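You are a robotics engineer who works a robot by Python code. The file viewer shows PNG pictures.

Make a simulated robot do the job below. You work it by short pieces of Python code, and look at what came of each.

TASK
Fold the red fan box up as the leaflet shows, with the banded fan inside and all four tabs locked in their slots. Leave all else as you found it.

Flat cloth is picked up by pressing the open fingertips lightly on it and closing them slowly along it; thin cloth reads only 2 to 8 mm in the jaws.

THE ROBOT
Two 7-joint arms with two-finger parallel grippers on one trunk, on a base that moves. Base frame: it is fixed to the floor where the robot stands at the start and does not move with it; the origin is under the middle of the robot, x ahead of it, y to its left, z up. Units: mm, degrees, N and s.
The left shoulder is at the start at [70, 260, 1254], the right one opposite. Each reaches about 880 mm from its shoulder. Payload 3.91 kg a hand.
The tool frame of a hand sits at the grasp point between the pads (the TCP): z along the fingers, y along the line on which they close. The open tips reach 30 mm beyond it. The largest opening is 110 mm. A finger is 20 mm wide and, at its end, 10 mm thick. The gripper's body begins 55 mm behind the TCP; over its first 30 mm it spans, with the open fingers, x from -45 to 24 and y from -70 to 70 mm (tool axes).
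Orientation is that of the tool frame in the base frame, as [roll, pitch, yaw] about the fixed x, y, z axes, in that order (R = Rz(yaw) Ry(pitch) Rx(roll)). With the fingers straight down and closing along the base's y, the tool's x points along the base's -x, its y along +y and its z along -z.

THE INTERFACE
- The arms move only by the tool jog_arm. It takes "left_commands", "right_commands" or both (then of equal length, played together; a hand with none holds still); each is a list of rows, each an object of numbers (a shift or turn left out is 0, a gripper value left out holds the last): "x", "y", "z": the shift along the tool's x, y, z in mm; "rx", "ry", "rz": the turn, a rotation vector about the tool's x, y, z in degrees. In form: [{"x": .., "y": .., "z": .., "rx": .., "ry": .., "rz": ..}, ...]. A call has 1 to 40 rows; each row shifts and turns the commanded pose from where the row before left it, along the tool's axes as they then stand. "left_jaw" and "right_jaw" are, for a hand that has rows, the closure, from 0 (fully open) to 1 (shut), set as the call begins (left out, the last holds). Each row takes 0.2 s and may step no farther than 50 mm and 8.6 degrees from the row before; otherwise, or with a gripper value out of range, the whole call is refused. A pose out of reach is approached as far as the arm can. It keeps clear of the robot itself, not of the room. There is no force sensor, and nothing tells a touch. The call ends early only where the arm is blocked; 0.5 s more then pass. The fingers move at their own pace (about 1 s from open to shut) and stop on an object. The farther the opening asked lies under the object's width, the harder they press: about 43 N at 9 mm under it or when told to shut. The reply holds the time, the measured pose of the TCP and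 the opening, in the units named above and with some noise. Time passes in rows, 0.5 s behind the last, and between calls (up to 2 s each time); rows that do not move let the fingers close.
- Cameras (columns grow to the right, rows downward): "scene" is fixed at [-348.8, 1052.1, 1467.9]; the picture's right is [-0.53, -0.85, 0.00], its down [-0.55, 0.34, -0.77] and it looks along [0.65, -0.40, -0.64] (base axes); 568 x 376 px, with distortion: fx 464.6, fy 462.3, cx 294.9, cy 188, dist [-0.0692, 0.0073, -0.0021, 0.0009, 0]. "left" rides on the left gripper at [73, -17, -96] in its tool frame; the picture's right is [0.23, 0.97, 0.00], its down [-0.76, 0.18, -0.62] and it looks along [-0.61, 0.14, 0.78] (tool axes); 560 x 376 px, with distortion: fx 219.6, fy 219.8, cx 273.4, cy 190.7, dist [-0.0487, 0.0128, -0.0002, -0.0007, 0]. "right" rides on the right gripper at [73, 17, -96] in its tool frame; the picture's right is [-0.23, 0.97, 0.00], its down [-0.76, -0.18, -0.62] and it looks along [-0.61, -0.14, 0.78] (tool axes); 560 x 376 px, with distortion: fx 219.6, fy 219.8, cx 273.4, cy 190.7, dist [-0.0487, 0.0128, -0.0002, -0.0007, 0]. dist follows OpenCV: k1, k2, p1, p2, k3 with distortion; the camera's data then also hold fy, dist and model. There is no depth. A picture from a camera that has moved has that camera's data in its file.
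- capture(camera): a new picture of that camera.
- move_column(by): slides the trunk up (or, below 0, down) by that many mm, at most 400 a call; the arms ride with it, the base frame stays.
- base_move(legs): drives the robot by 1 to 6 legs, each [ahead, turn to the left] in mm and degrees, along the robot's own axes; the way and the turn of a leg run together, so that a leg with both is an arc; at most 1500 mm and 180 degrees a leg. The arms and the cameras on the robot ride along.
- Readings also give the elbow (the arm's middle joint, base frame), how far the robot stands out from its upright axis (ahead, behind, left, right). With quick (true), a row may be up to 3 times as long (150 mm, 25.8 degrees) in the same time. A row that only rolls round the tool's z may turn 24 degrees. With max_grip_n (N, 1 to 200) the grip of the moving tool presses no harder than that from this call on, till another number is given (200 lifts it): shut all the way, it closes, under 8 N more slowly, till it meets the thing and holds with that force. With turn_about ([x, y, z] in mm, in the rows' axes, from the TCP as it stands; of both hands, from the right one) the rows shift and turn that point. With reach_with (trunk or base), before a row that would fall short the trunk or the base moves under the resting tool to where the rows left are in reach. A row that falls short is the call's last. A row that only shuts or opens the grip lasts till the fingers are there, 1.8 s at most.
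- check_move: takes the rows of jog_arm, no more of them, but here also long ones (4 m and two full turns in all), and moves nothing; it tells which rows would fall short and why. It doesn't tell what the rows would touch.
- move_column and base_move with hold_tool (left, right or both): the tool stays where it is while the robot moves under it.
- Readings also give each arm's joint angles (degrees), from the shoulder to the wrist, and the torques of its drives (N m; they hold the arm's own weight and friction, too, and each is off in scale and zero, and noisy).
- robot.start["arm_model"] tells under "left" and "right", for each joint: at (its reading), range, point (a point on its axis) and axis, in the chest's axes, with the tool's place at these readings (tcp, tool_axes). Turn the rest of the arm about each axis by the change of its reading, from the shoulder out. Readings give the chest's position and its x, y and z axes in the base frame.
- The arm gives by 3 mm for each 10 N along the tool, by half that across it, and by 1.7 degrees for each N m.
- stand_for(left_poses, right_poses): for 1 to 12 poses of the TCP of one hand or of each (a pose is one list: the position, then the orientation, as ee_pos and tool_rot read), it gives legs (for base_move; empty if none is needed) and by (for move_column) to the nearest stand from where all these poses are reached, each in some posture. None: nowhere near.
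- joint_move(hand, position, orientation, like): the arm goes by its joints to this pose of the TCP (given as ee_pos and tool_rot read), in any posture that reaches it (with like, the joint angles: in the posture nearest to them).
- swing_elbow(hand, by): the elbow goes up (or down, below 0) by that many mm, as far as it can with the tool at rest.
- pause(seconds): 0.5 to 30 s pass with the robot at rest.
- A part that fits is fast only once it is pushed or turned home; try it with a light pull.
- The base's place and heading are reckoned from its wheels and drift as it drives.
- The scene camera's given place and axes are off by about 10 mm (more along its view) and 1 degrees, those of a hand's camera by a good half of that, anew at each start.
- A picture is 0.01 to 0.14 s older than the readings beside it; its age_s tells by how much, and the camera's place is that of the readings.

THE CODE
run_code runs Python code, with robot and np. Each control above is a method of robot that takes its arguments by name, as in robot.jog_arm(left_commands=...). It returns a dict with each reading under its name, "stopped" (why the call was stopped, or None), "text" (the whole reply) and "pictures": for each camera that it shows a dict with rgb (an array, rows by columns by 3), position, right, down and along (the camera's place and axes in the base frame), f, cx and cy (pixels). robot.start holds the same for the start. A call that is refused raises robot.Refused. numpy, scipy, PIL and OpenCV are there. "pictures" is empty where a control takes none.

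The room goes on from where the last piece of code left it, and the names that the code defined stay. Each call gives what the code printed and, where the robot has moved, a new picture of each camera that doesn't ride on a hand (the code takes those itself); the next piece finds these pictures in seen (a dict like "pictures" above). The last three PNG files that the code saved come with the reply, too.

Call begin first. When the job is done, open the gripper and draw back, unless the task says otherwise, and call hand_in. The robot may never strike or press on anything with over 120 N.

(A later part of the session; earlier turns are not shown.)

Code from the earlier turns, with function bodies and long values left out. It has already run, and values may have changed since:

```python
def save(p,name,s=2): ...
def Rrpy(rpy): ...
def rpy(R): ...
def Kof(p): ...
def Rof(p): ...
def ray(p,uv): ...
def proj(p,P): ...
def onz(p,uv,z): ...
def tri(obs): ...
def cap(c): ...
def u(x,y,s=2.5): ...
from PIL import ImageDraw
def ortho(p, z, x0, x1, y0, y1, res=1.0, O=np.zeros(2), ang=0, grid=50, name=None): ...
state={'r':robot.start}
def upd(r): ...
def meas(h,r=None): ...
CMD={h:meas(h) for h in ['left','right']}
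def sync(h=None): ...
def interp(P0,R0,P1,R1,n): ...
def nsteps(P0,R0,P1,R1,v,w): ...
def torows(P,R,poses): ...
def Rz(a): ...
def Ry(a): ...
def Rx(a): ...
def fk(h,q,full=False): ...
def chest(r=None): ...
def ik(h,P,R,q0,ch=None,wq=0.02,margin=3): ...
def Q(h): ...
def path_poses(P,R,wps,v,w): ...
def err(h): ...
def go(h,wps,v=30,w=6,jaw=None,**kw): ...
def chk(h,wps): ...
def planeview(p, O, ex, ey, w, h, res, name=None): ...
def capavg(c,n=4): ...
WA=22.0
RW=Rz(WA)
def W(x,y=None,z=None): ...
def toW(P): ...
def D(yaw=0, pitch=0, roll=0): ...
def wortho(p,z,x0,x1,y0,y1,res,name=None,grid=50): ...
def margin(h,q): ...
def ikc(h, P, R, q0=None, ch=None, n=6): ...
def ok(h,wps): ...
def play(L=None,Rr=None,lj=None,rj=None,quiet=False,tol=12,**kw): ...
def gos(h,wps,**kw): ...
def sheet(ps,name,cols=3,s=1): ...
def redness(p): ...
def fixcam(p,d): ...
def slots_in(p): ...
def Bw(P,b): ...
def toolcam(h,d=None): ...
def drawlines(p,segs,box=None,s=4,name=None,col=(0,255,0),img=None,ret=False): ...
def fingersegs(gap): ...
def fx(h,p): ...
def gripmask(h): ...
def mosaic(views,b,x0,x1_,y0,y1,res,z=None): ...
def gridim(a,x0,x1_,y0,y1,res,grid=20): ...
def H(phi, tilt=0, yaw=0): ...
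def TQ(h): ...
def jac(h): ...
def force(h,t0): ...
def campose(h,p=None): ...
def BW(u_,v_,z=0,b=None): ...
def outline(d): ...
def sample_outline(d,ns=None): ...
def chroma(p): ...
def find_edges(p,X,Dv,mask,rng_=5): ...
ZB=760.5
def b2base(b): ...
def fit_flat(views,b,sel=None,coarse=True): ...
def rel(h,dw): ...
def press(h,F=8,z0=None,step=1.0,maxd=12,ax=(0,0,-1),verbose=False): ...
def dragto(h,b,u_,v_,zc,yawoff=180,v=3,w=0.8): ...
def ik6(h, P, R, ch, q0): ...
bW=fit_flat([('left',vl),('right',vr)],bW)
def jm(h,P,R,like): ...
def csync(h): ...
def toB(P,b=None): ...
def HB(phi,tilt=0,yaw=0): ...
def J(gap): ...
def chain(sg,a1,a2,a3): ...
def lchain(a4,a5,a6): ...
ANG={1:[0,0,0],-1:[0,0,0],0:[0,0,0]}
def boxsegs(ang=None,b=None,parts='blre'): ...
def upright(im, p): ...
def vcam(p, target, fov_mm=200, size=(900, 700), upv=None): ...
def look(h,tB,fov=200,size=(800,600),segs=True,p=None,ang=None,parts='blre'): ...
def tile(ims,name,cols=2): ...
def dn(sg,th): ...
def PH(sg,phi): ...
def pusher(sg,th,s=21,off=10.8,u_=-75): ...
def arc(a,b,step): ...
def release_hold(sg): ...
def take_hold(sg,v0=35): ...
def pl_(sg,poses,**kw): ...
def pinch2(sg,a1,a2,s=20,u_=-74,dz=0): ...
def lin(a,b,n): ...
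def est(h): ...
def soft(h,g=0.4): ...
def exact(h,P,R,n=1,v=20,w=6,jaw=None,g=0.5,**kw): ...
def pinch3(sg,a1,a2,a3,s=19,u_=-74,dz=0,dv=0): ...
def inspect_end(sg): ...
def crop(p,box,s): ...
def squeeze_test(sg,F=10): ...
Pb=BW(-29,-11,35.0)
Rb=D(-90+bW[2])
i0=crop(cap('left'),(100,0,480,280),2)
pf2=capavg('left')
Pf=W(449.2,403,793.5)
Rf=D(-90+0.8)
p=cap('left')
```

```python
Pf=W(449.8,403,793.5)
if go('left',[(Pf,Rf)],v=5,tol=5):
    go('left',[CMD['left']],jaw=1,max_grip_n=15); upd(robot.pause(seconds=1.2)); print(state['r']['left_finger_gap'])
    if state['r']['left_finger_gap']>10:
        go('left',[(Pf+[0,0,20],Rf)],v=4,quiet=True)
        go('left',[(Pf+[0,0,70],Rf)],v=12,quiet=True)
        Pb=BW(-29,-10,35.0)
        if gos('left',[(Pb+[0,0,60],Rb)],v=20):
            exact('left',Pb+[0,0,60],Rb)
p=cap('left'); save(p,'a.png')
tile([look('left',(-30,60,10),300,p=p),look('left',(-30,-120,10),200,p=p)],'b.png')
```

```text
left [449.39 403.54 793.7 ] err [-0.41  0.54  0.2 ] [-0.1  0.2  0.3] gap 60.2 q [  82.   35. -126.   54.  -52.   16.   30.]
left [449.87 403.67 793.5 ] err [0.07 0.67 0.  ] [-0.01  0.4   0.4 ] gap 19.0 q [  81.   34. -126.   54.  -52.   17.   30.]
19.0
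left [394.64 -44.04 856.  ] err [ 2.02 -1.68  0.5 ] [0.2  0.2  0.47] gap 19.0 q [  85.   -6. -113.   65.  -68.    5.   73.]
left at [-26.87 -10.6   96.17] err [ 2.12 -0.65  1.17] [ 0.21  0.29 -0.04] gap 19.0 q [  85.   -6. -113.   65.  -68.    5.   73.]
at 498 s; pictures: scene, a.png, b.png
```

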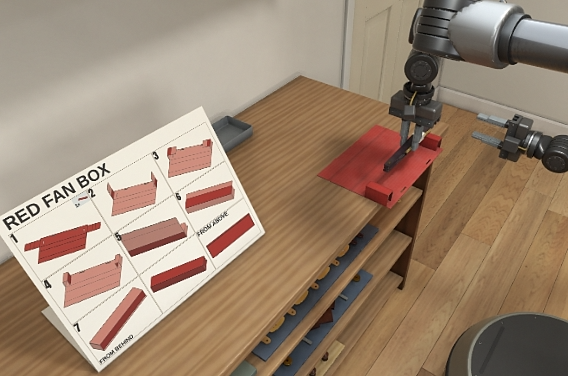

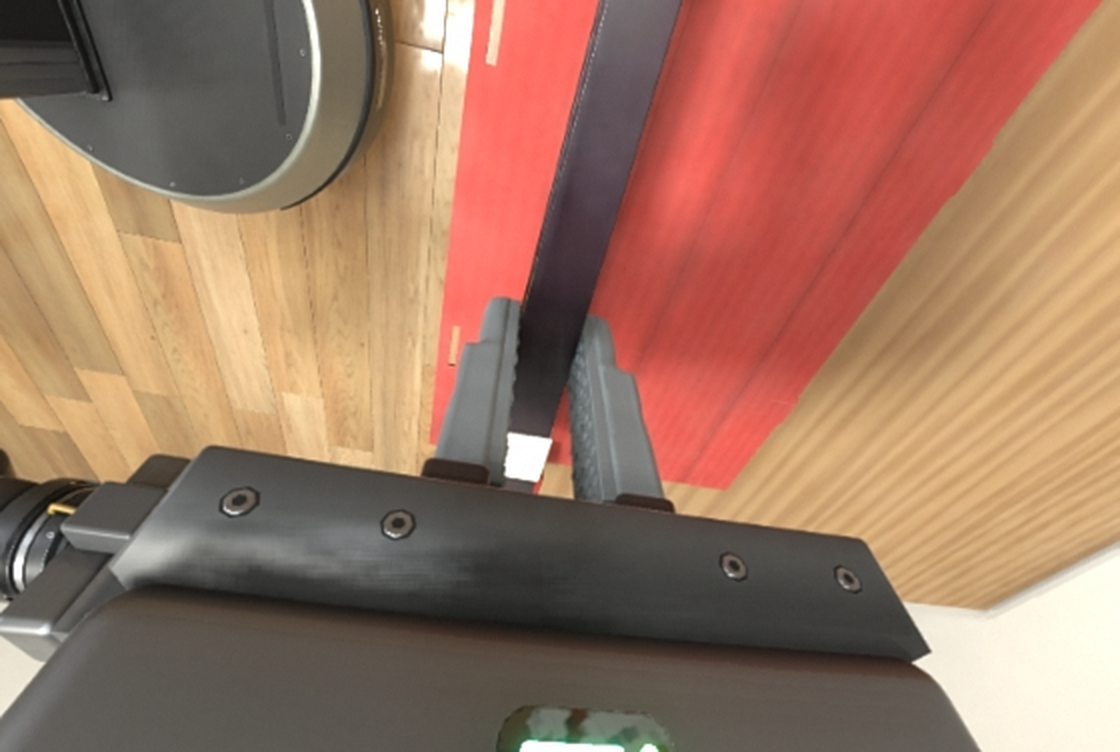

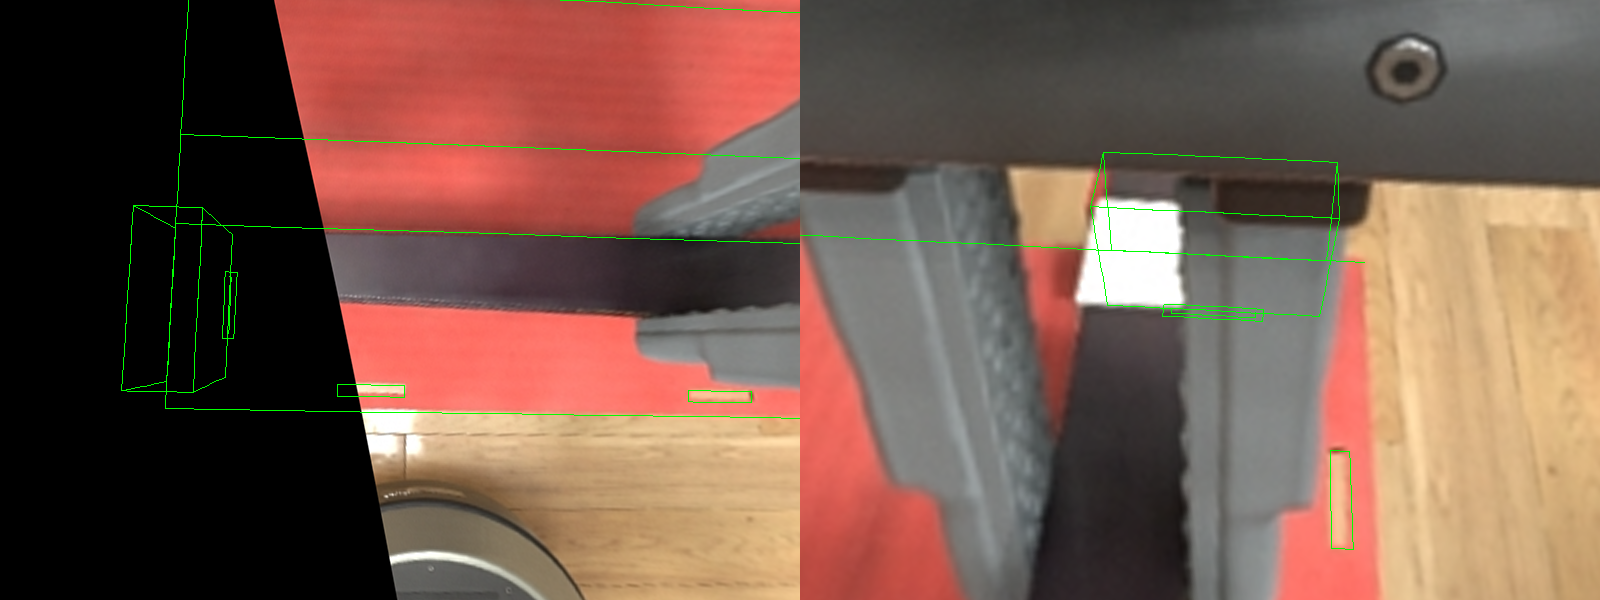

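```python
Pb=BW(-28,-10,35.0)
go('left',[(Pb+[0,0,8],Rb)],v=6,tol=5); t0l=TQ('left')
go('left',[(Pb,Rb)],v=1.5,tol=5); print(force('left',t0l))
go('left',[CMD['left']],jaw=J(36),quiet=True); upd(robot.pause(seconds=0.8))
go('left',[(Pb+[0,0,50],Rb)],v=8,quiet=True)
gos('left',[(BW(-28,100,150),Rb)],v=20,jaw=0,max_grip_n=200)
p=cap('left')
tile([look('left',(-30,0,10),400,p=p,size=(1200,900))],'b.png')
```

```text
left [393.69 -43.98 803.7 ] err [ 0.07 -1.6   0.2 ] [ 0.21  0.3  -0.03] gap 19.0 q [  80.   -8. -116.   58.  -64.    4.   69.]
left [393.66 -43.   795.4 ] err [ 0.04 -0.61 -0.1 ] [ 0.21  0.3  -0.03] gap 19.0 q [  79.   -8. -117.   56.  -63.    4.   68.]
[-0.28 -0.12 -1.22]
left [396.51  67.91 912.4 ] err [0.46 0.32 1.9 ] [ 0.    0.   -0.03] gap 110.2 q [  92.   12. -110.   86.  -71.    4.   74.]
at 507 s; pictures: scene, b.png
```

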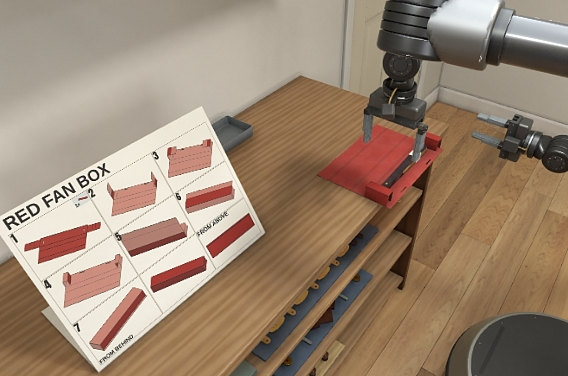

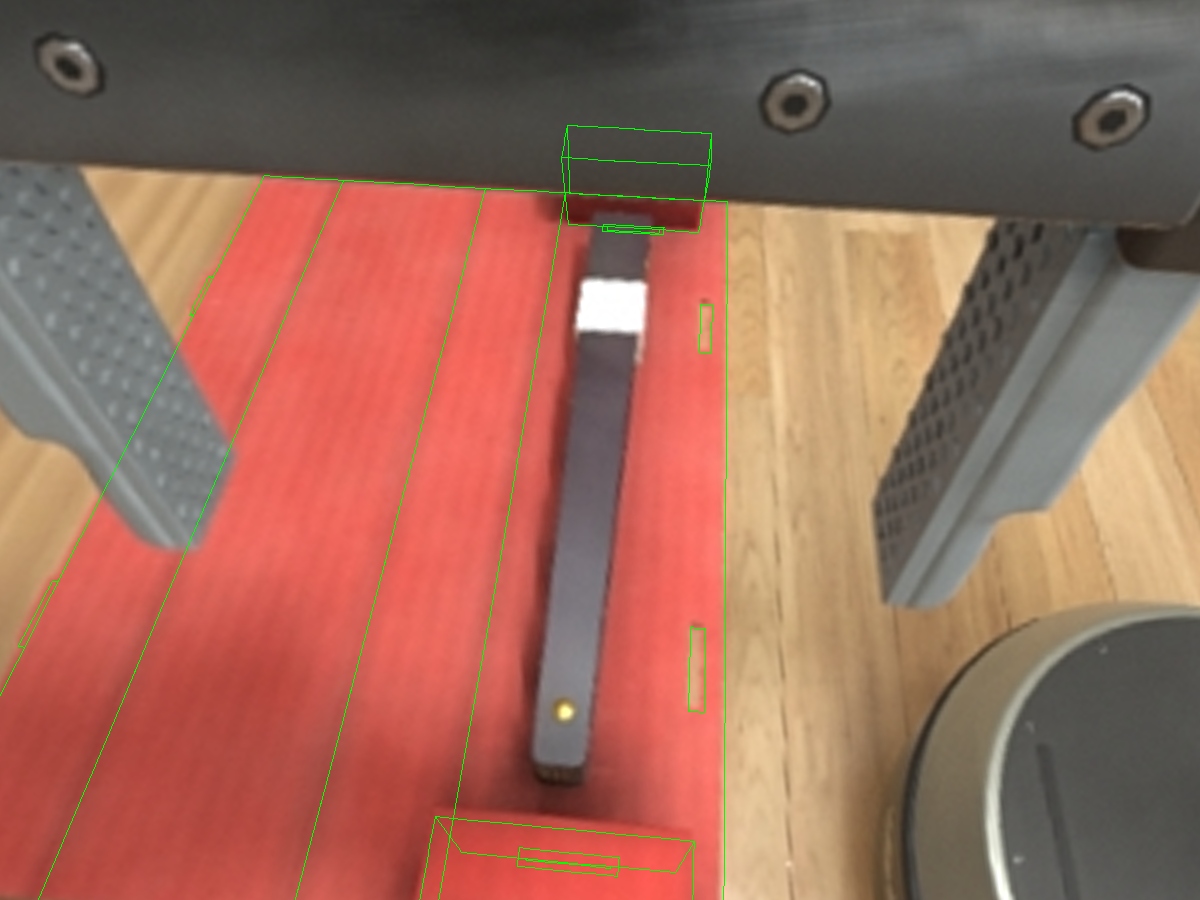

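```python
def SR(psi,b=None,tilt=0):
    # fingers along +v; tool x (camera side) = +u turned toward +z by psi
    b=bW if b is None else b
    z=np.array([0,1.,0]); x=np.array([np.cos(np.radians(psi)),0,np.sin(np.radians(psi))])
    return RW@Rz(b[2])@Rx(-tilt)@np.c_[x,np.cross(z,x),z]
bT=np.array([418.3,-193,-1.27,ZB])
Rc=chest()[1]
def best6(h,P,R,ch,seeds):
    out=[ik6(h,P,R,ch,s) for s in seeds]
    return max(out,key=lambda o:margin(h,o[0])[:6].min()-o[1]*5)
seeds=[[10,10,-45,80,45,0,0],[20,30,-70,70,0,60,0],[60,30,-100,80,-30,-60,0],[20,30,-40,70,0,-60,0]]
for bx,by in [(-150,-200),(-100,-200),(-100,-300),(-50,-300),(-150,-350),(-80,-400)]:
  for cz in (1150,1260):
    ch=(W(bx,by,cz),Rc); s=''
    for (u_,z_) in ((70,0),(-40,70)):
        q,e1=best6('right',BW(u_,-156,z_,bT),SR(90,bT),ch,seeds); s+=' %s %d m%d'%(q.round(0).astype(int),e1,margin('right',q)[:6].min())
    q,e1=ik6('left',BW(-78,-20,0,bT),H(0),ch,[0,0,-50,70,50,10,-80]); s+=' | L %s %d m%d'%(q.round(0).astype(int),e1,margin('left',q)[:6].min())
    print(bx,by,cz,s)
```

```text
-150 -200 1150  [  56   12  -90   14    0   87 -124] 1 m12 [  48   42  -74   81  -19   51 -135] 0 m62 | L [  0  -8 -55  88  56   1 -95] 0 m15
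-150 -200 1260  [ 49   0  90  10   0 -92  49] 52 m8 [  44   30  -73   54  -33   63 -157] 0 m51 | L [  2 -13 -49  57  55  18 -77] 0 m10
-100 -200 1150  [  53   26  -80   46  -26   69 -148] 0 m43 [  37   45  -59   91  -31   44 -143] 0 m52 | L [  -7   -7  -55   93   56    6 -100] 0 m15
-100 -200 1260  [  46   10  -90   11    0   86 -134] 24 m8 [  37   36  -71   69  -28   55 -155] 0 m55 | L [ -5 -12 -49  64  55  21 -81] 0 m11
-100 -300 1150  [  51   19  -76   48  -26   58 -147] 0 m41 [ 37  34 -59  93 -30  32 218] 0 m51 | L [-11   5 -49 106  50   1 -97] 0 m27
-100 -300 1260  [  46    2  -90   11    0   78 -134] 21 m8 [  38   28  -76   72  -18   46 -148] 0 m51 | L [ -9   1 -46  79  49  16 -80] 0 m24
-50 -300 1150  [  45   26  -75   66  -21   49 -144] 0 m48 [ 29  36 -55 102 -31  26 217] 0 m41 | L [-18   6 -50 110  50   6 -99] 0 m28
-50 -300 1260  [  43    9  -89   27   -3   73 -139] 0 m24 [  34   33  -77   82  -15   40 -149] 0 m55 | L [-15   2 -46  83  50  20 -82] 0 m24
-150 -350 1150  [  55    0  -90   15    0   74 -125] 0 m13 [  44   25  -65   80  -27   34 -140] 0 m48 | L [ -6  10 -44 104  46  -4 -90] 0 m33
-150 -350 1260  [ 49 -12  90  10   0 -81  49] 52 m8 [  43   18  -77   57  -20   49 -148] 0 m40 | L [ -4   6 -43  78  46  12 -75] 0 m29
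-80 -400 1150  [  48   11  -73   51  -25   47 -147] 0 m33 [  39   25  -69   93  -21   21 -139] 0 m47 | L [-18  17 -41 114  45   0 -89] 0 m29
-80 -400 1260  [  45   -6  -90   11    0   70 -135] 18 m8 [  35   18  -72   72  -21   35 -152] 0 m41 | L [-15  12 -39  88  44  16 -76] 0 m35
at 507 s; pictures: none, as the robot has not moved
```

```python
gos('left',[(W(360,100,950),D(-90))])
xy=toW([*state['r']['robot x, y, heading'][:2],0]); hd=state['r']['robot x, y, heading'][2]-WA
dx,dy=-80-xy[0],-300-xy[1]; a=np.degrees(np.arctan2(dy,dx))
r=upd(robot.base_move(legs=[[0,float(a-hd)],[float(np.hypot(dx,dy)),0],[0,float(-1.3-a)]])); print(r['stopped'],r['robot x, y, heading'],toW([*r['robot x, y, heading'][:2],0]),r['chest position'])
sync(); soft('left',0.5); soft('right',0.5)
print(toW(CMD['left'][0]),toW(CMD['right'][0]))
V=[]
for x_,y_,z_,yaw in [(460,60,920,-90),(470,-60,920,-170),(440,-190,930,-90)]:
    if gos('left',[(W(x_,y_,z_),D(yaw))],w=8): V.append(('left',cap('left')))
bW=fit_flat(V[:2],bW,sel=lambda q:np.abs(q[:,1])<=148.5,coarse=False)
tile([wortho(fx('left',p),760,330,600,-360,150,0.5,grid=20) for _,p in V[1:]],'a.png',1)
```

```text
left [359.74  99.7  953.1 ] err [-0.26 -0.3   3.1 ] [-0.1 -0.3 -0.2] gap 110.2 q [  98.   19. -110.  101.  -71.    4.   83.]
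None [-41.1, -78.8, 22.9] [ -63.28 -289.04    0.  ] [-39.9, -81.6, 1250.1]
[ 441.92 -139.6   951.28] [ 363.69 -491.49  820.7 ]
left [460.55  60.37 919.5 ] err [ 0.55  0.37 -0.5 ] [-0.2  0.1 -0. ] gap 110.2 q [  99.   42. -120.   96.  -65.    4.   53.]
left [470.24 -59.27 920.1 ] err [0.24 0.73 0.1 ] [ 0.   0.  -0.3] gap 110.2 q [ 102.   24. -126.   97.  -58.    7.  -10.]
left [ 440.09 -189.13  928.9 ] err [ 0.09  0.87 -1.1 ] [ 0.  -0.1  0.1] gap 110.2 q [  95.   12. -110.   96.  -71.    2.   83.]
fit [428.37 -29.38  -1.   760.5 ] 174 0.79
at 524 s; pictures: scene, a.png
```

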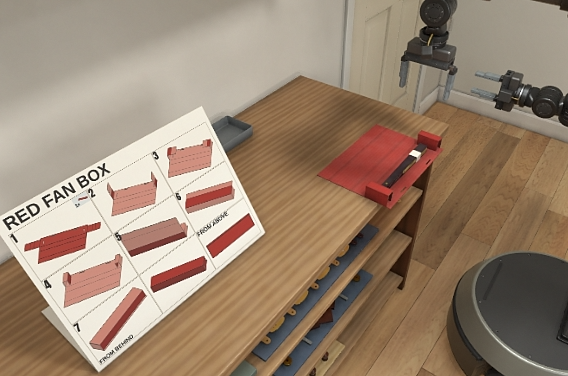

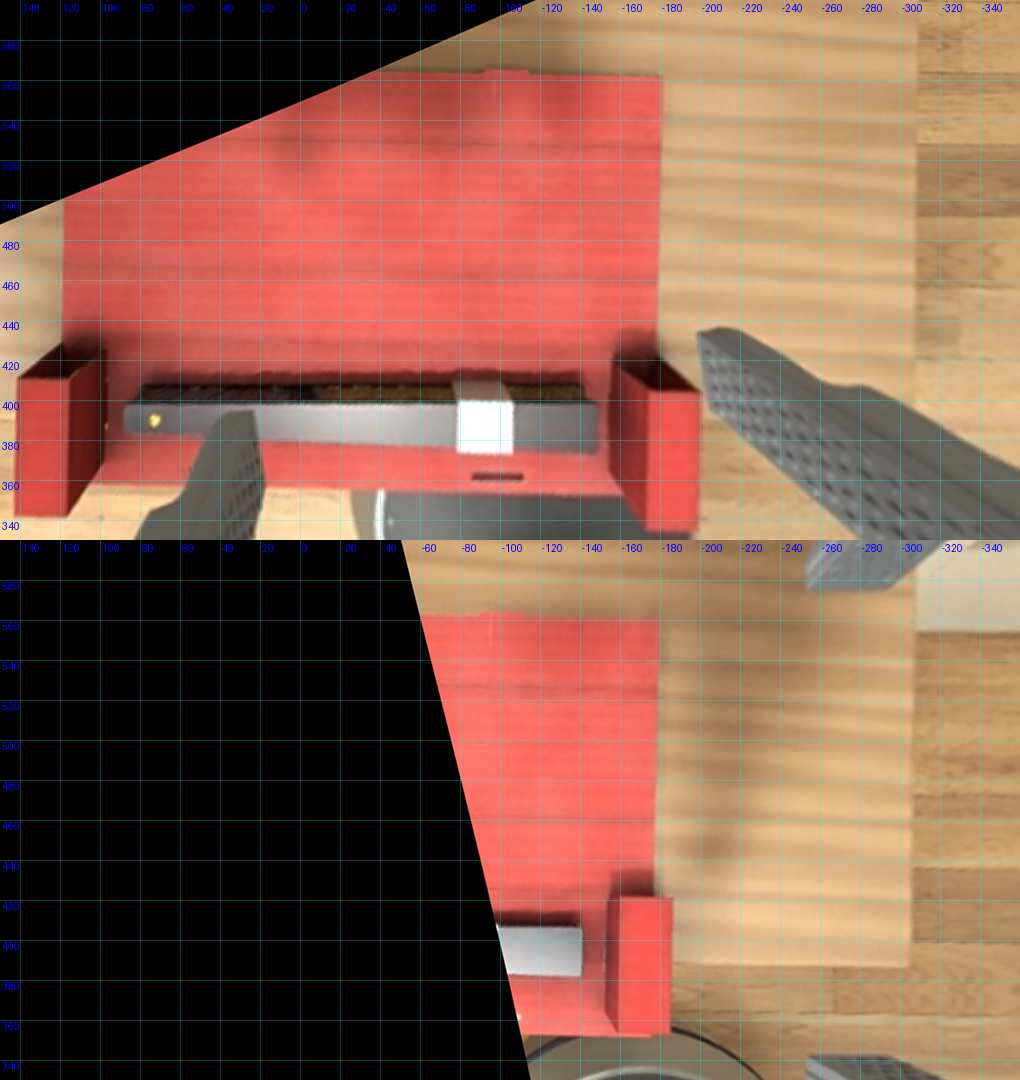

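```python
gos('left',[(W(310,-20,980),D(-90))])
ql,e1=ik6('left',W(290,-20,900),H(0),chest(),[0,10,-45,90,45,0,-80]); print(ql,e1)
jm('left',W(290,-20,900),H(0),ql)
soft('left',0.5)
vh=-100
bT=np.array([433.5,-183.5,-1.0,ZB])
print(ok('left',[(BW(-130,vh,0.5),HB(0)),(BW(-79,vh,0.5),HB(0)),(BW(-79,vh,0.5,bT),HB(0))]))
exact('left',BW(-130,vh,60),HB(0),jaw=J(22),v=25)
exact('left',BW(-130,vh,0.5),HB(0),v=15)
tile([look('left',(-70,-80,10),220)],'a.png')
```

```text
left [310.1  -19.16 979.8 ] err [ 0.1   0.84 -0.2 ] [-0.1 -0.2  0.1] gap 110.2 q [ 107.   41. -116.  138.  -71.   -2.   92.]
[-27.8   31.28 -38.91 127.12  47.36  -0.26 -84.83] 0.02931092392740735
 None
left [288.37 -20.09 901.9 ] (array([-1.48, -0.69,  1.9 ]), array([-0.19, -0.07, -0.2 ])) [-28.2  31.6 -38.5 127.6  46.9  -0.4 -84.6]
True
left at [-128.38  -99.02   58.41] err [ 1.64  0.95 -1.59] [-0.13 -0.   -0.07] gap 21.9 q [-23.  15. -45. 108.  45.  10. -88.]
left at [-130.18 -100.75   -0.28] err [-0.19 -0.74 -0.78] [ 0.    0.01 -0.13] gap 21.9 q [-21.  12. -43.  93.  45.  18. -80.]
at 535 s; pictures: scene, a.png
```

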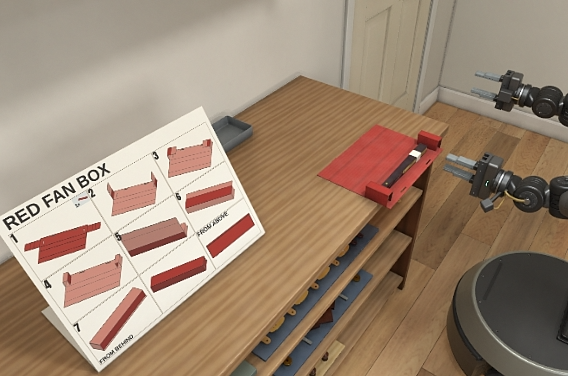

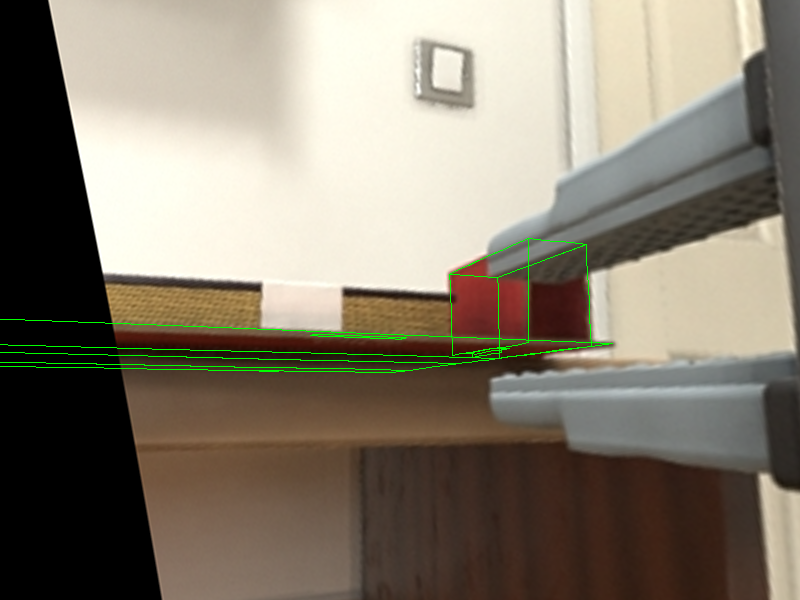

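```python
exact('left',BW(-79,vh,0.6),HB(0),v=8)
t0l=TQ('left')
go('left',[CMD['left']],jaw=1,max_grip_n=40,quiet=True); upd(robot.pause(seconds=0.8)); print(state['r']['left_finger_gap'],force('left',t0l))
pa=cap('left')
bm=bT.copy(); bm[1]=-100; bm[0]=431
go('left',[(BW(-79,vh,0.8,bm),HB(0)),(BW(-79,vh,0.8,bT),HB(0))],v=4,tol=6)
bW=bT.copy(); print(force('left',t0l))
pb=cap('left')
tile([crop(pa,(100,0,460,280),2),crop(pb,(100,0,460,280),2)],'a.png')
```

```text
left at [-78.08 -99.24   0.46] err [ 0.93  0.74 -0.14] [ 0.03  0.05 -0.16] gap 21.9 q [-15.  11. -42.  90.  42.  15. -80.]
1.1 [-1.2   0.22 -0.04]
left [ 353.47 -283.67  761.8 ] err [ 0.71 -1.56  0.5 ] [ 0.   0.1 -0.1] gap 1.1 q [ -9.  -7. -51.  74.  51.  19. -85.]
[-2.77  4.78 -2.1 ]
at 547 s; pictures: scene, a.png
```

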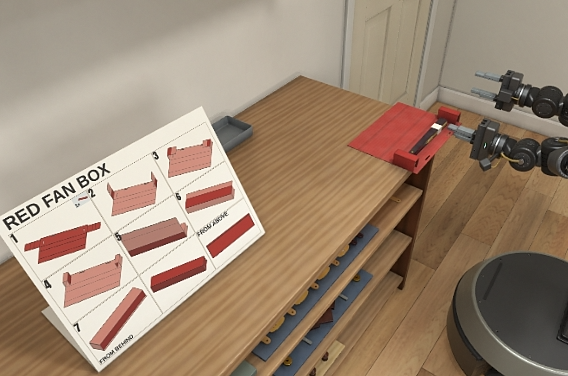

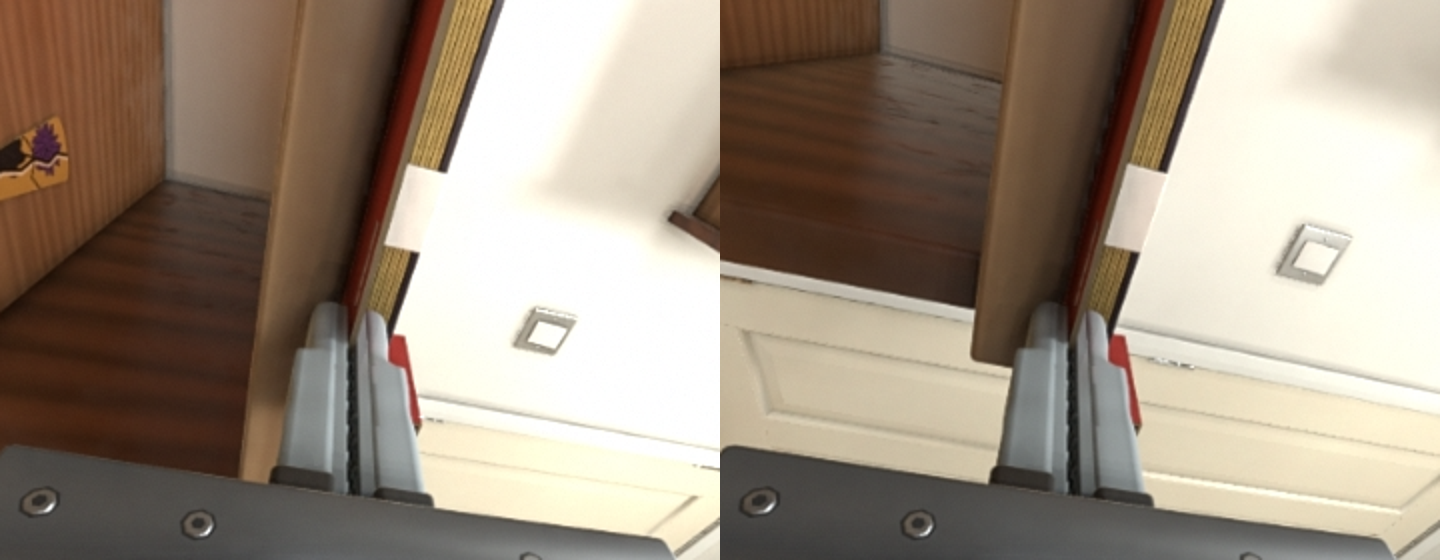

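```python
def lp(k,a4,a5,a6,s,flip,v_=-157,dz=0,du=0):
    c=lchain(a4,a5,a6); th=[a4,a4+a5,a4+a5+a6][k]
    q=c[k]+s*np.array([np.cos(np.radians(th)),np.sin(np.radians(th))])
    return BW(q[0]+du,v_,q[1]+dz),SR(th-180*flip)
print(state['r']['chest position'])
for cz in (1250,1170):
  ch=(np.array([*chest()[0][:2],cz]),chest()[1])
  for a in [(1,0,0,0,25,0),(1,91,20,0,25,0),(1,55,0,0,62,1),(1,33,118,0,62,1),(2,55,70,0,20,1),(2,55,60,120,20,1)]:
    q,e1=ik6('right',*lp(*a),ch,[40,25,-75,60,-20,55,-140]); print(cz,a,q.round(0),round(e1),margin('right',q)[:6].min().round(0))
print(toW(CMD['right'][0]),rpy(RW.T@CMD['right'][1]),Q('right'))
```

```text
[-40.3, -83.0, 1251.0]
1250 (1, 0, 0, 0, 25, 0) [ 44.  11. -88.  26.  -3.  73. -48.] 0 24.0
1250 (1, 91, 20, 0, 25, 0) [  34.   28.  -64.   70.  -31.   45. -177.] 0 51.0
1250 (1, 55, 0, 0, 62, 1) [  44.   24.  -69.   58.  -30.   52. -298.] 0 47.0
1250 (1, 33, 118, 0, 62, 1) [ 32.  28. -64.  71. -31.  44. -39.] 0 51.0
1250 (2, 55, 70, 0, 20, 1) [ 32.  32. -61.  83. -30.  37.  -6.] 0 54.0
1250 (2, 55, 60, 120, 20, 1) [  33.   30.  -63.   75.  -30.   42. -120.] 0 53.0
1170 (1, 0, 0, 0, 25, 0) [ 44.  23. -69.  56. -31.  53. -63.] 0 46.0
1170 (1, 91, 20, 0, 25, 0) [  35.   34.  -60.   87.  -30.   35. -167.] 0 54.0
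1170 (1, 55, 0, 0, 62, 1) [  45.   30.  -63.   76.  -30.   42. -288.] 0 53.0
1170 (1, 33, 118, 0, 62, 1) [ 33.  34. -59.  89. -29.  34. -28.] 0 55.0
1170 (2, 55, 70, 0, 20, 1) [ 34.  37. -57.  98. -29.  29.   4.] 0 46.0
1170 (2, 55, 60, 120, 20, 1) [  34.   35.  -59.   91.  -29.   33. -109.] 0 53.0
[ 363.69 -491.49  820.7 ] [-90.01  -0.22 -89.38] [-10.8  22.2 -51.  104.2  54.1   1.7 -79.2]
at 547 s; pictures: none, as the robot has not moved
```

```python
wr=[(W(420,-480,830),H(180,0,40)),(BW(40,-250,50),SR(0)),(BW(30,-230,20),SR(80))]
if gos('right',wr,v=20,w=7,jaw=J(24)):
    exact('right',BW(30,-230,20),SR(80))
    p=capavg('right'); save(p,'a.png')
    tile([look('right',(30,-148,10),260,p=p,size=(1200,800))],'b.png')
print(toB(est('left')[0]),state['r']['chest position'])
```

```text
right [ 459.76 -413.54  780.5 ] err [0.28 0.45 0.  ] [-0.07 -0.1  -0.19] gap 25.4 q [  44.   27.  -98.   49.   20.   66. -111.]
right at [  29.33 -229.42   19.47] err [-0.66  0.59 -0.53] [-0.06 -0.22 -0.31] gap 25.4 q [  44.   27.  -98.   49.   20.   66. -111.]
[ -78.2  -101.93    0.81] [-40.3, -82.9, 1251.1]
at 556 s; pictures: scene, a.png, b.png
```

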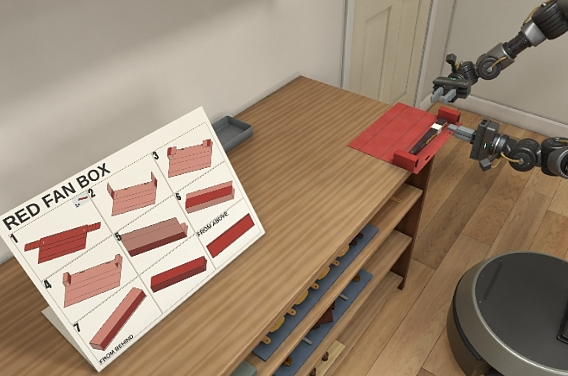

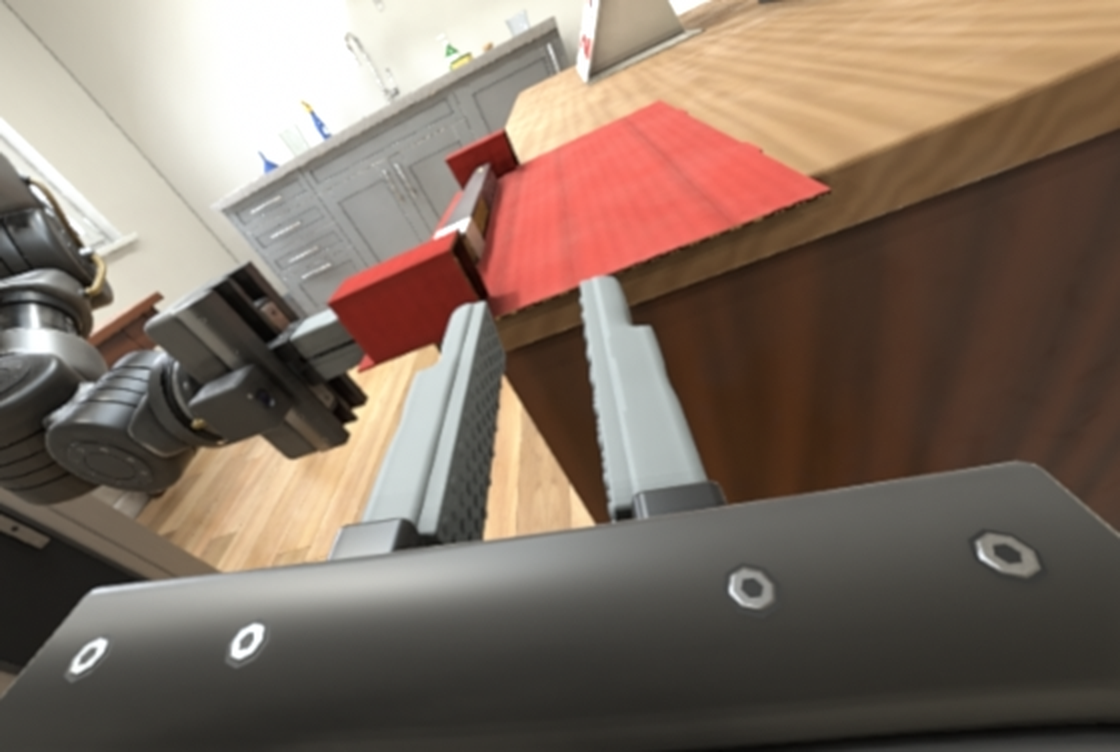

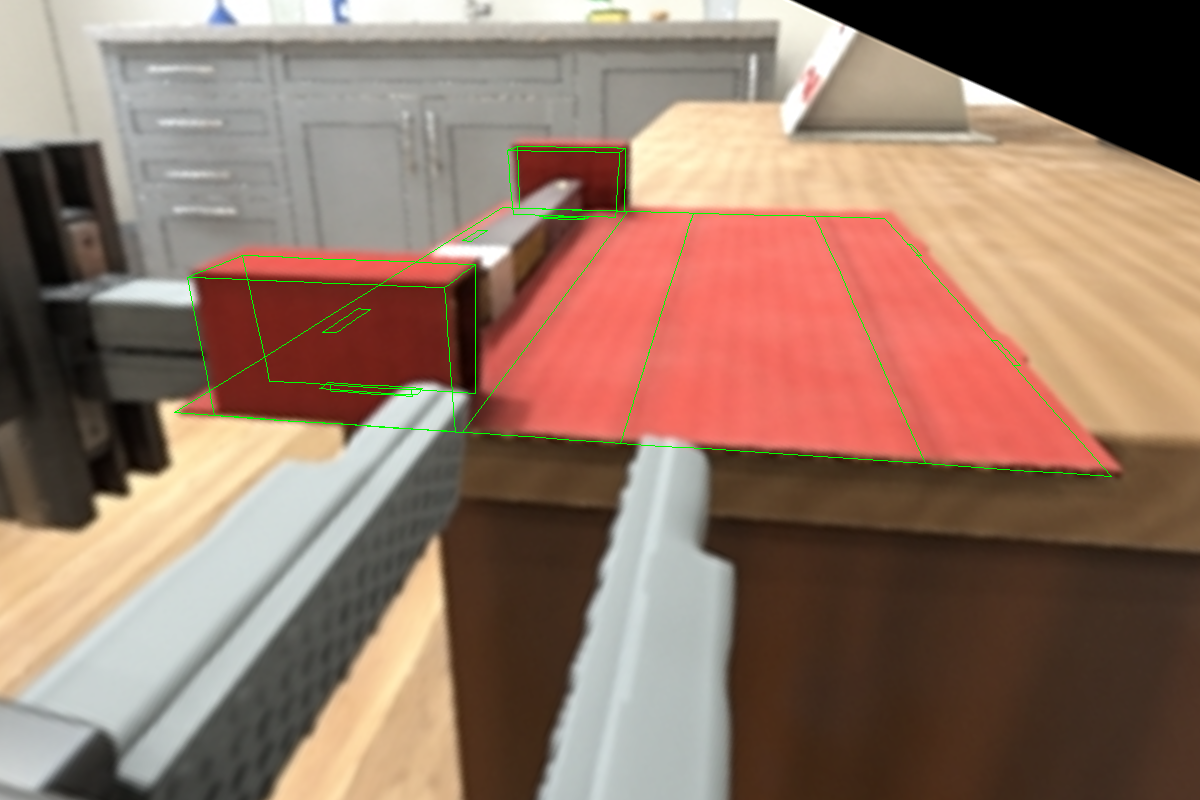

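```python
bW=np.array([435,-184.5,-1.0,ZB])
wr=[(BW(50,-230,10),SR(0)),(BW(60,-230,5),SR(-90)),lp(1,0,0,0,25,1,v_=-215,dz=0.8)]
if gos('right',wr,v=15,w=8,jaw=J(20)):
    exact('right',*lp(1,0,0,0,25,1,v_=-200,dz=0.8))
    i0=look('right',(50,-148,0),200)
    exact('right',*lp(1,0,0,0,25,1,v_=-158,dz=0.8),v=6)
    i1=look('right',(50,-148,0),200)
    tile([i0,i1],'a.png')
```

```text
right [ 492.18 -400.32  761.9 ] err [1.44 0.18 0.6 ] [-0.1  0.3  0.1] gap 20.9 q [ 47.  11. -86.  16. -24.  83. 114.]
right at [  59.84 -199.5     1.13] err [0.35 0.49 0.33] [-0.07  0.16  0.05] gap 20.9 q [ 47.  10. -85.  17. -25.  81. 113.]
right at [  59.11 -158.48    0.48] err [-0.4  -0.47 -0.32] [-0.04  0.13  0.1 ] gap 20.9 q [ 46.   7. -84.  16. -24.  78. 114.]
at 566 s; pictures: scene, a.png
```

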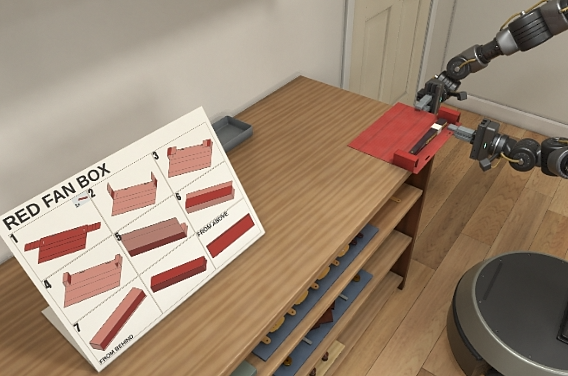

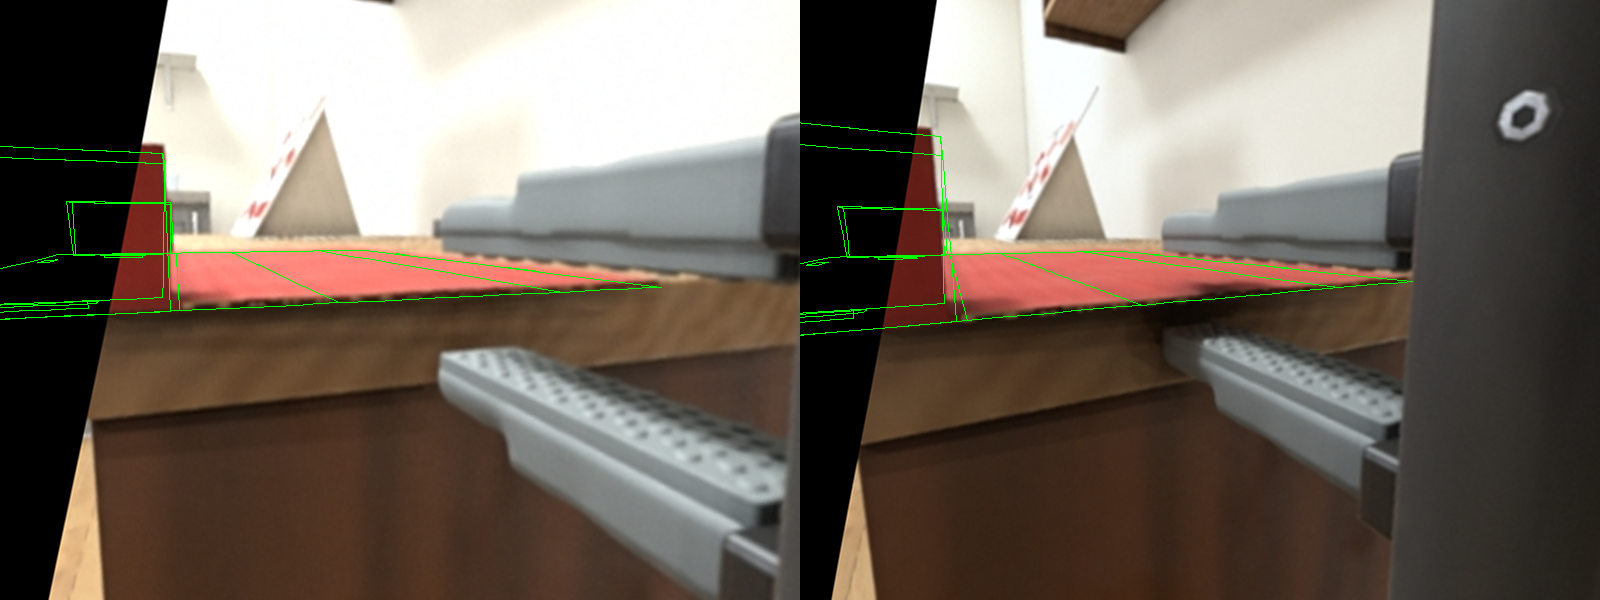

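```python
go('right',[CMD['right']],jaw=1,max_grip_n=30,quiet=True); upd(robot.pause(seconds=0.8)); print(state['r']['right_finger_gap'],state['r']['left_finger_gap'])
t0r=TQ('right'); t0l=TQ('left')
def stat():
    print('FR',force('right',t0r),'dq7',(TQ('right')-t0r)[6].round(2),'FL',force('left',t0l),'dTL',(TQ('left')-t0l)[4:].round(2),'gaps',state['r']['left_finger_gap'],state['r']['right_finger_gap'],state['r']['chest position'][2])
play(Rr=[lp(1,a4,a5,0,25,1,v_=-158,dz=1.0) for a4,a5 in lin((0,0),(20,14),12)],tol=6); stat()
play(Rr=[lp(1,a4,a5,0,25,1,v_=-158,dz=1.0) for a4,a5 in lin((20,14),(40,24),12)],tol=6); stat()
ANG[0]=[40,24,0]
tile([look('right',(20,-148,15),200),crop(cap('left'),(100,0,460,280),2)],'a.png')
```

```text
0.5 1.1
right [ 485.02 -344.37  787.8 ] err [-0.27 -0.96  0.01] [-0.25  0.   -0.17] gap 0.5 q [ 45.  18. -82.  43. -15.  63.  90.]
FR [-0.18  1.4  -3.88] dq7 -0.01 FL [-2.38 -0.2   2.76] dTL [ 0.11 -0.76 -0.09] gaps 1.1 0.5 1249.7
right [ 468.85 -343.01  807.2 ] err [-0.43  0.11  0.09] [-0.13 -0.2   0.03] gap 0.5 q [ 45.  24. -86.  56.  -5.  56.  68.]
FR [ 1.13  1.66 -4.42] dq7 -0.02 FL [-3.06  0.61  1.38] dTL [-0.08 -0.4  -0.03] gaps 1.1 0.5 1249.7
at 574 s; pictures: scene, a.png
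```

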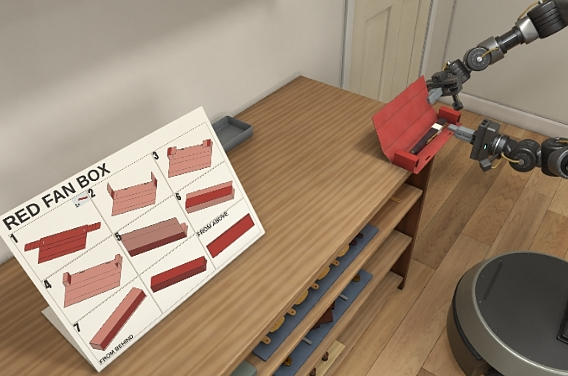

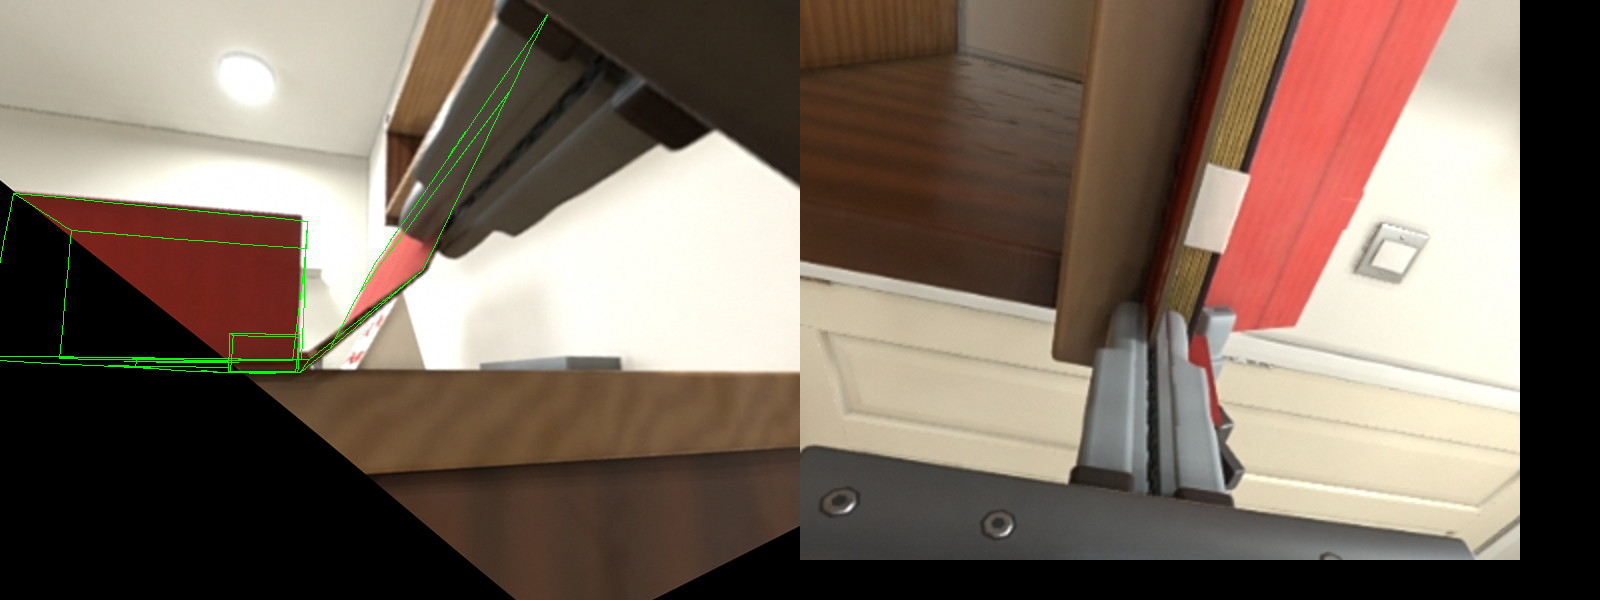

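```python
play(Rr=[lp(1,a4,a5,0,25,1,v_=-158,dz=1.0) for a4,a5 in lin((40,24),(70,20),12)],tol=6); stat()
play(Rr=[lp(1,a4,a5,0,25,1,v_=-158,dz=1.0) for a4,a5 in lin((70,20),(90,5),12)],tol=6); stat()
ANG[0]=[90,5,0]
i0=look('right',(0,-148,25),160); i1=look('scene',(0,0,30),450,segs=False)
upd(robot.pause(seconds=2))
play(Rr=[lp(1,a4,a5,0,25,1,v_=-158,dz=1.0) for a4,a5 in lin((90,5),(62,0),12)],tol=6); stat()
go('right',[CMD['right']],jaw=J(30),quiet=True)
go('right',[lp(1,62,0,0,25,1,v_=-215,dz=1.0)],v=8,quiet=True)
gos('right',[(BW(30,-225,45),SR(-60)),(BW(10,-225,25),SR(20))],w=8,v=15)
ANG[0]=[58,0,0]
tile([i0,i1,look('right',(20,-148,50),220)],'a.png')
```

```text
right [ 443.84 -345.1   821.6 ] err [ 0.79 -2.43  1.27] [ 0.  -0.  -0.2] gap 0.5 q [ 45.  29. -91.  67.   4.  50.  48.]
FR [ 3.49  5.57 -4.58] dq7 -0.02 FL [-2.29 -0.82  0.77] dTL [ 0.34 -0.39  0.05] gaps 1.1 0.5 1249.7
right [ 430.55 -343.82  823.7 ] err [ 1.99 -1.41  1.3 ] [-0.08 -0.4  -0.2 ] gap 0.5 q [ 45.  30. -93.  71.   6.  48.  42.]
FR [ 5.77  3.94 -4.81] dq7 0.03 FL [-3.36 -0.28  1.05] dTL [ 0.07 -0.45  0.04] gaps 1.1 0.5 1249.7
right [ 459.79 -342.48  816.1 ] err [0.41 0.47 0.74] [-0.05 -0.3  -0.19] gap 0.5 q [ 44.  26. -84.  62.  -7.  53.  68.]
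FR [-1.31  2.56 -4.88] dq7 0.02 FL [ 0.76 -0.53  0.56] dTL [ 0.2  -0.13  0.  ] gaps 1.1 0.5 1249.7
right [ 441.41 -410.12  785.8 ] err [ 0.34 -0.48  0.3 ] [ 0.09 -0.1  -0.17] gap 29.8 q [  46.   26. -113.   48.   47.   60.  -31.]
at 591 s; pictures: scene, a.png
```

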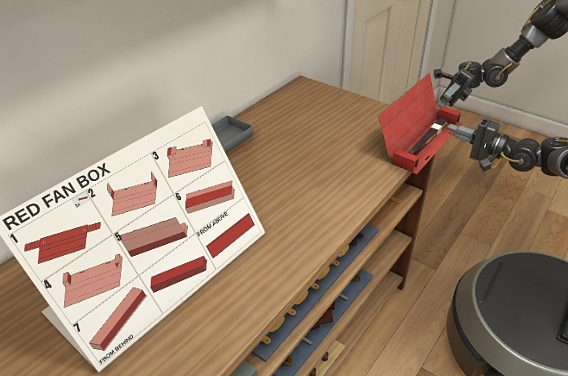

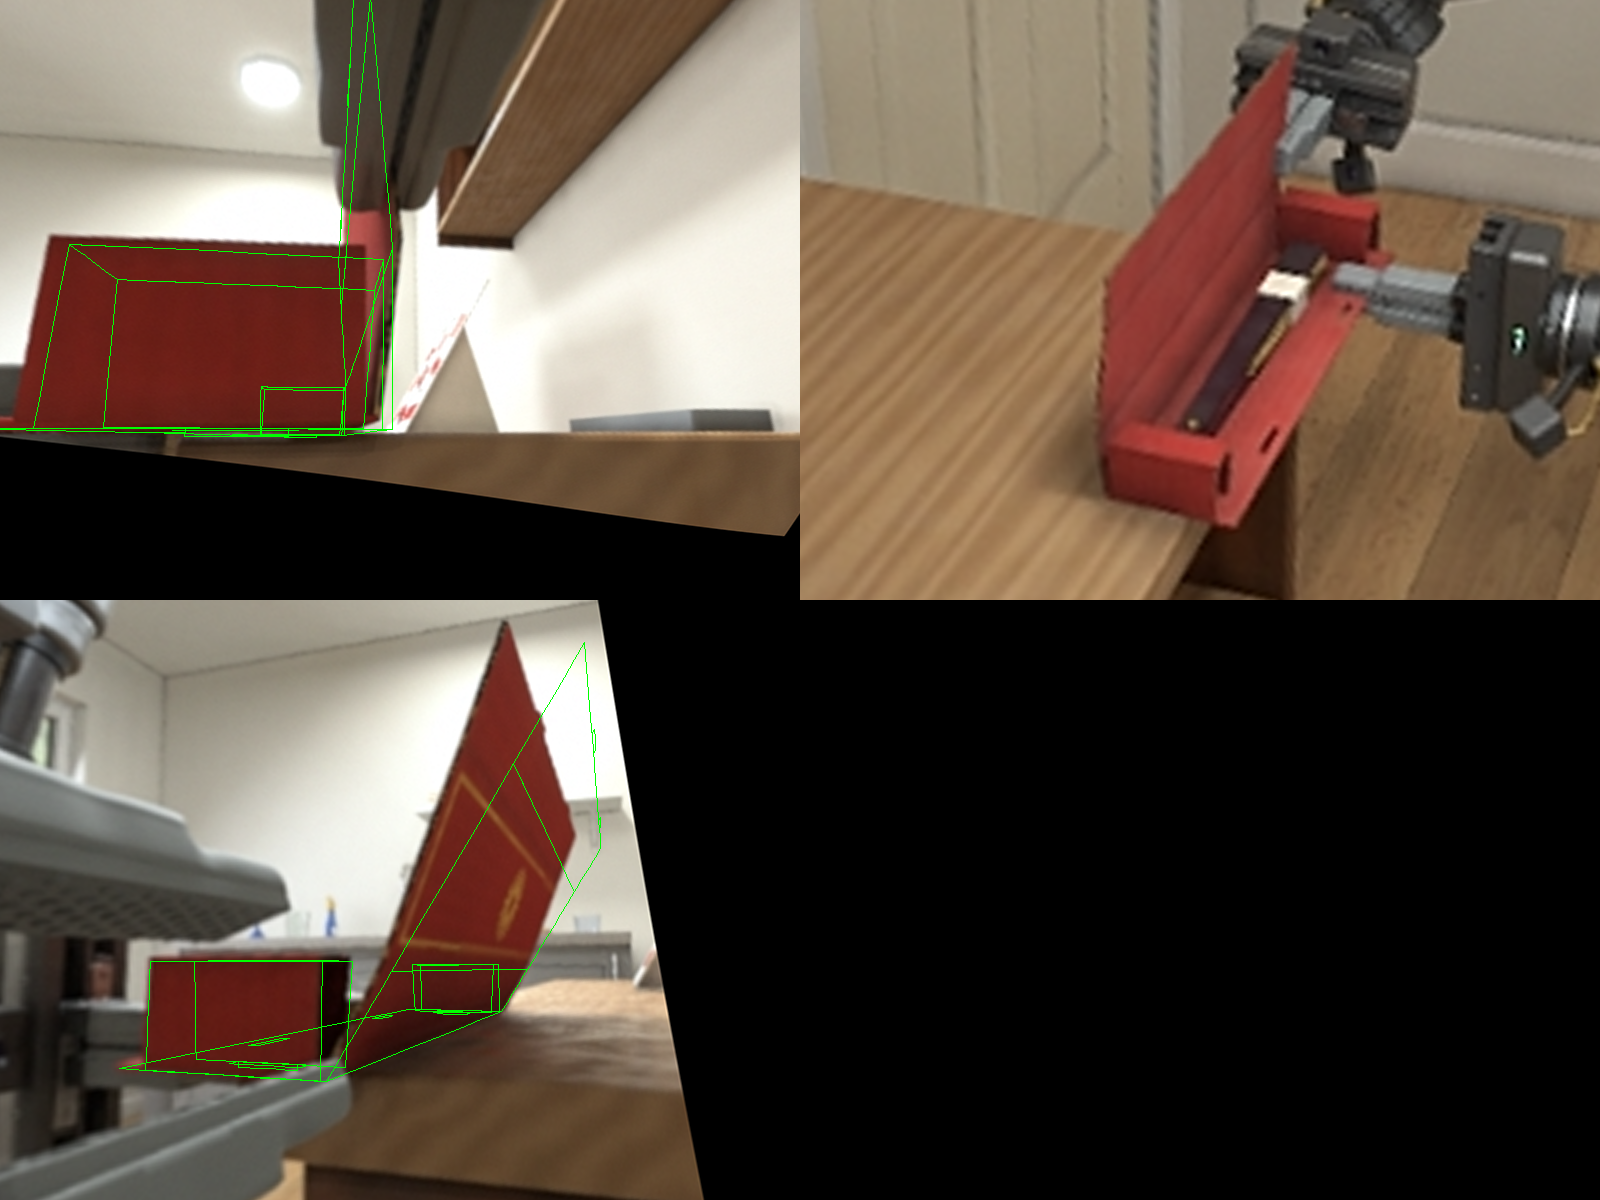

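```python
def profile(h='right',v_=-148,u0=-110,u1=90,z0=-15,z1=135,res=0.2,p=None,model=True):
    p=fx(h,p or capavg(h,3)); eu=RW@Rz(bW[2])[:,0]
    im=planeview(p,BW(u0,v_,z1),eu,np.array([0,0,-1.]),u1-u0,z1-z0,res); d=ImageDraw.Draw(im,'RGBA')
    g=10
    for uu in np.arange(np.ceil(u0/g)*g,u1,g):
        d.line([((uu-u0)/res,0),((uu-u0)/res,im.height)],fill=(0,255,255,45)); d.text(((uu-u0)/res+2,2),'%d'%uu,fill=(0,0,255,255))
    for zz in np.arange(np.ceil(z0/g)*g,z1,g):
        d.line([(0,(z1-zz)/res),(im.width,(z1-zz)/res)],fill=(0,255,255,45)); d.text((2,(z1-zz)/res),'%d'%zz,fill=(0,0,255,255))
    if model:
        pts=[np.array([-73.,0])]+lchain(*ANG[0])
        d.line([((q[0]-u0)/res,(z1-q[1])/res) for q in pts],fill=(0,255,0,255))
        for q in pts: d.ellipse([(q[0]-u0)/res-2,(z1-q[1])/res-2,(q[0]-u0)/res+2,(z1-q[1])/res+2],outline=(0,255,0,255))
        d.line([((a-u0)/res,(z1-b)/res) for a,b in [(-62.7,0),(-62.7,33.5),(-3.3,33.5),(-3.3,0)]],fill=(0,255,0,255))
    return im
ANG[0]=[66,0,0]
profile().save('a.png')
```

```text
at 591 s; pictures: a.png
```

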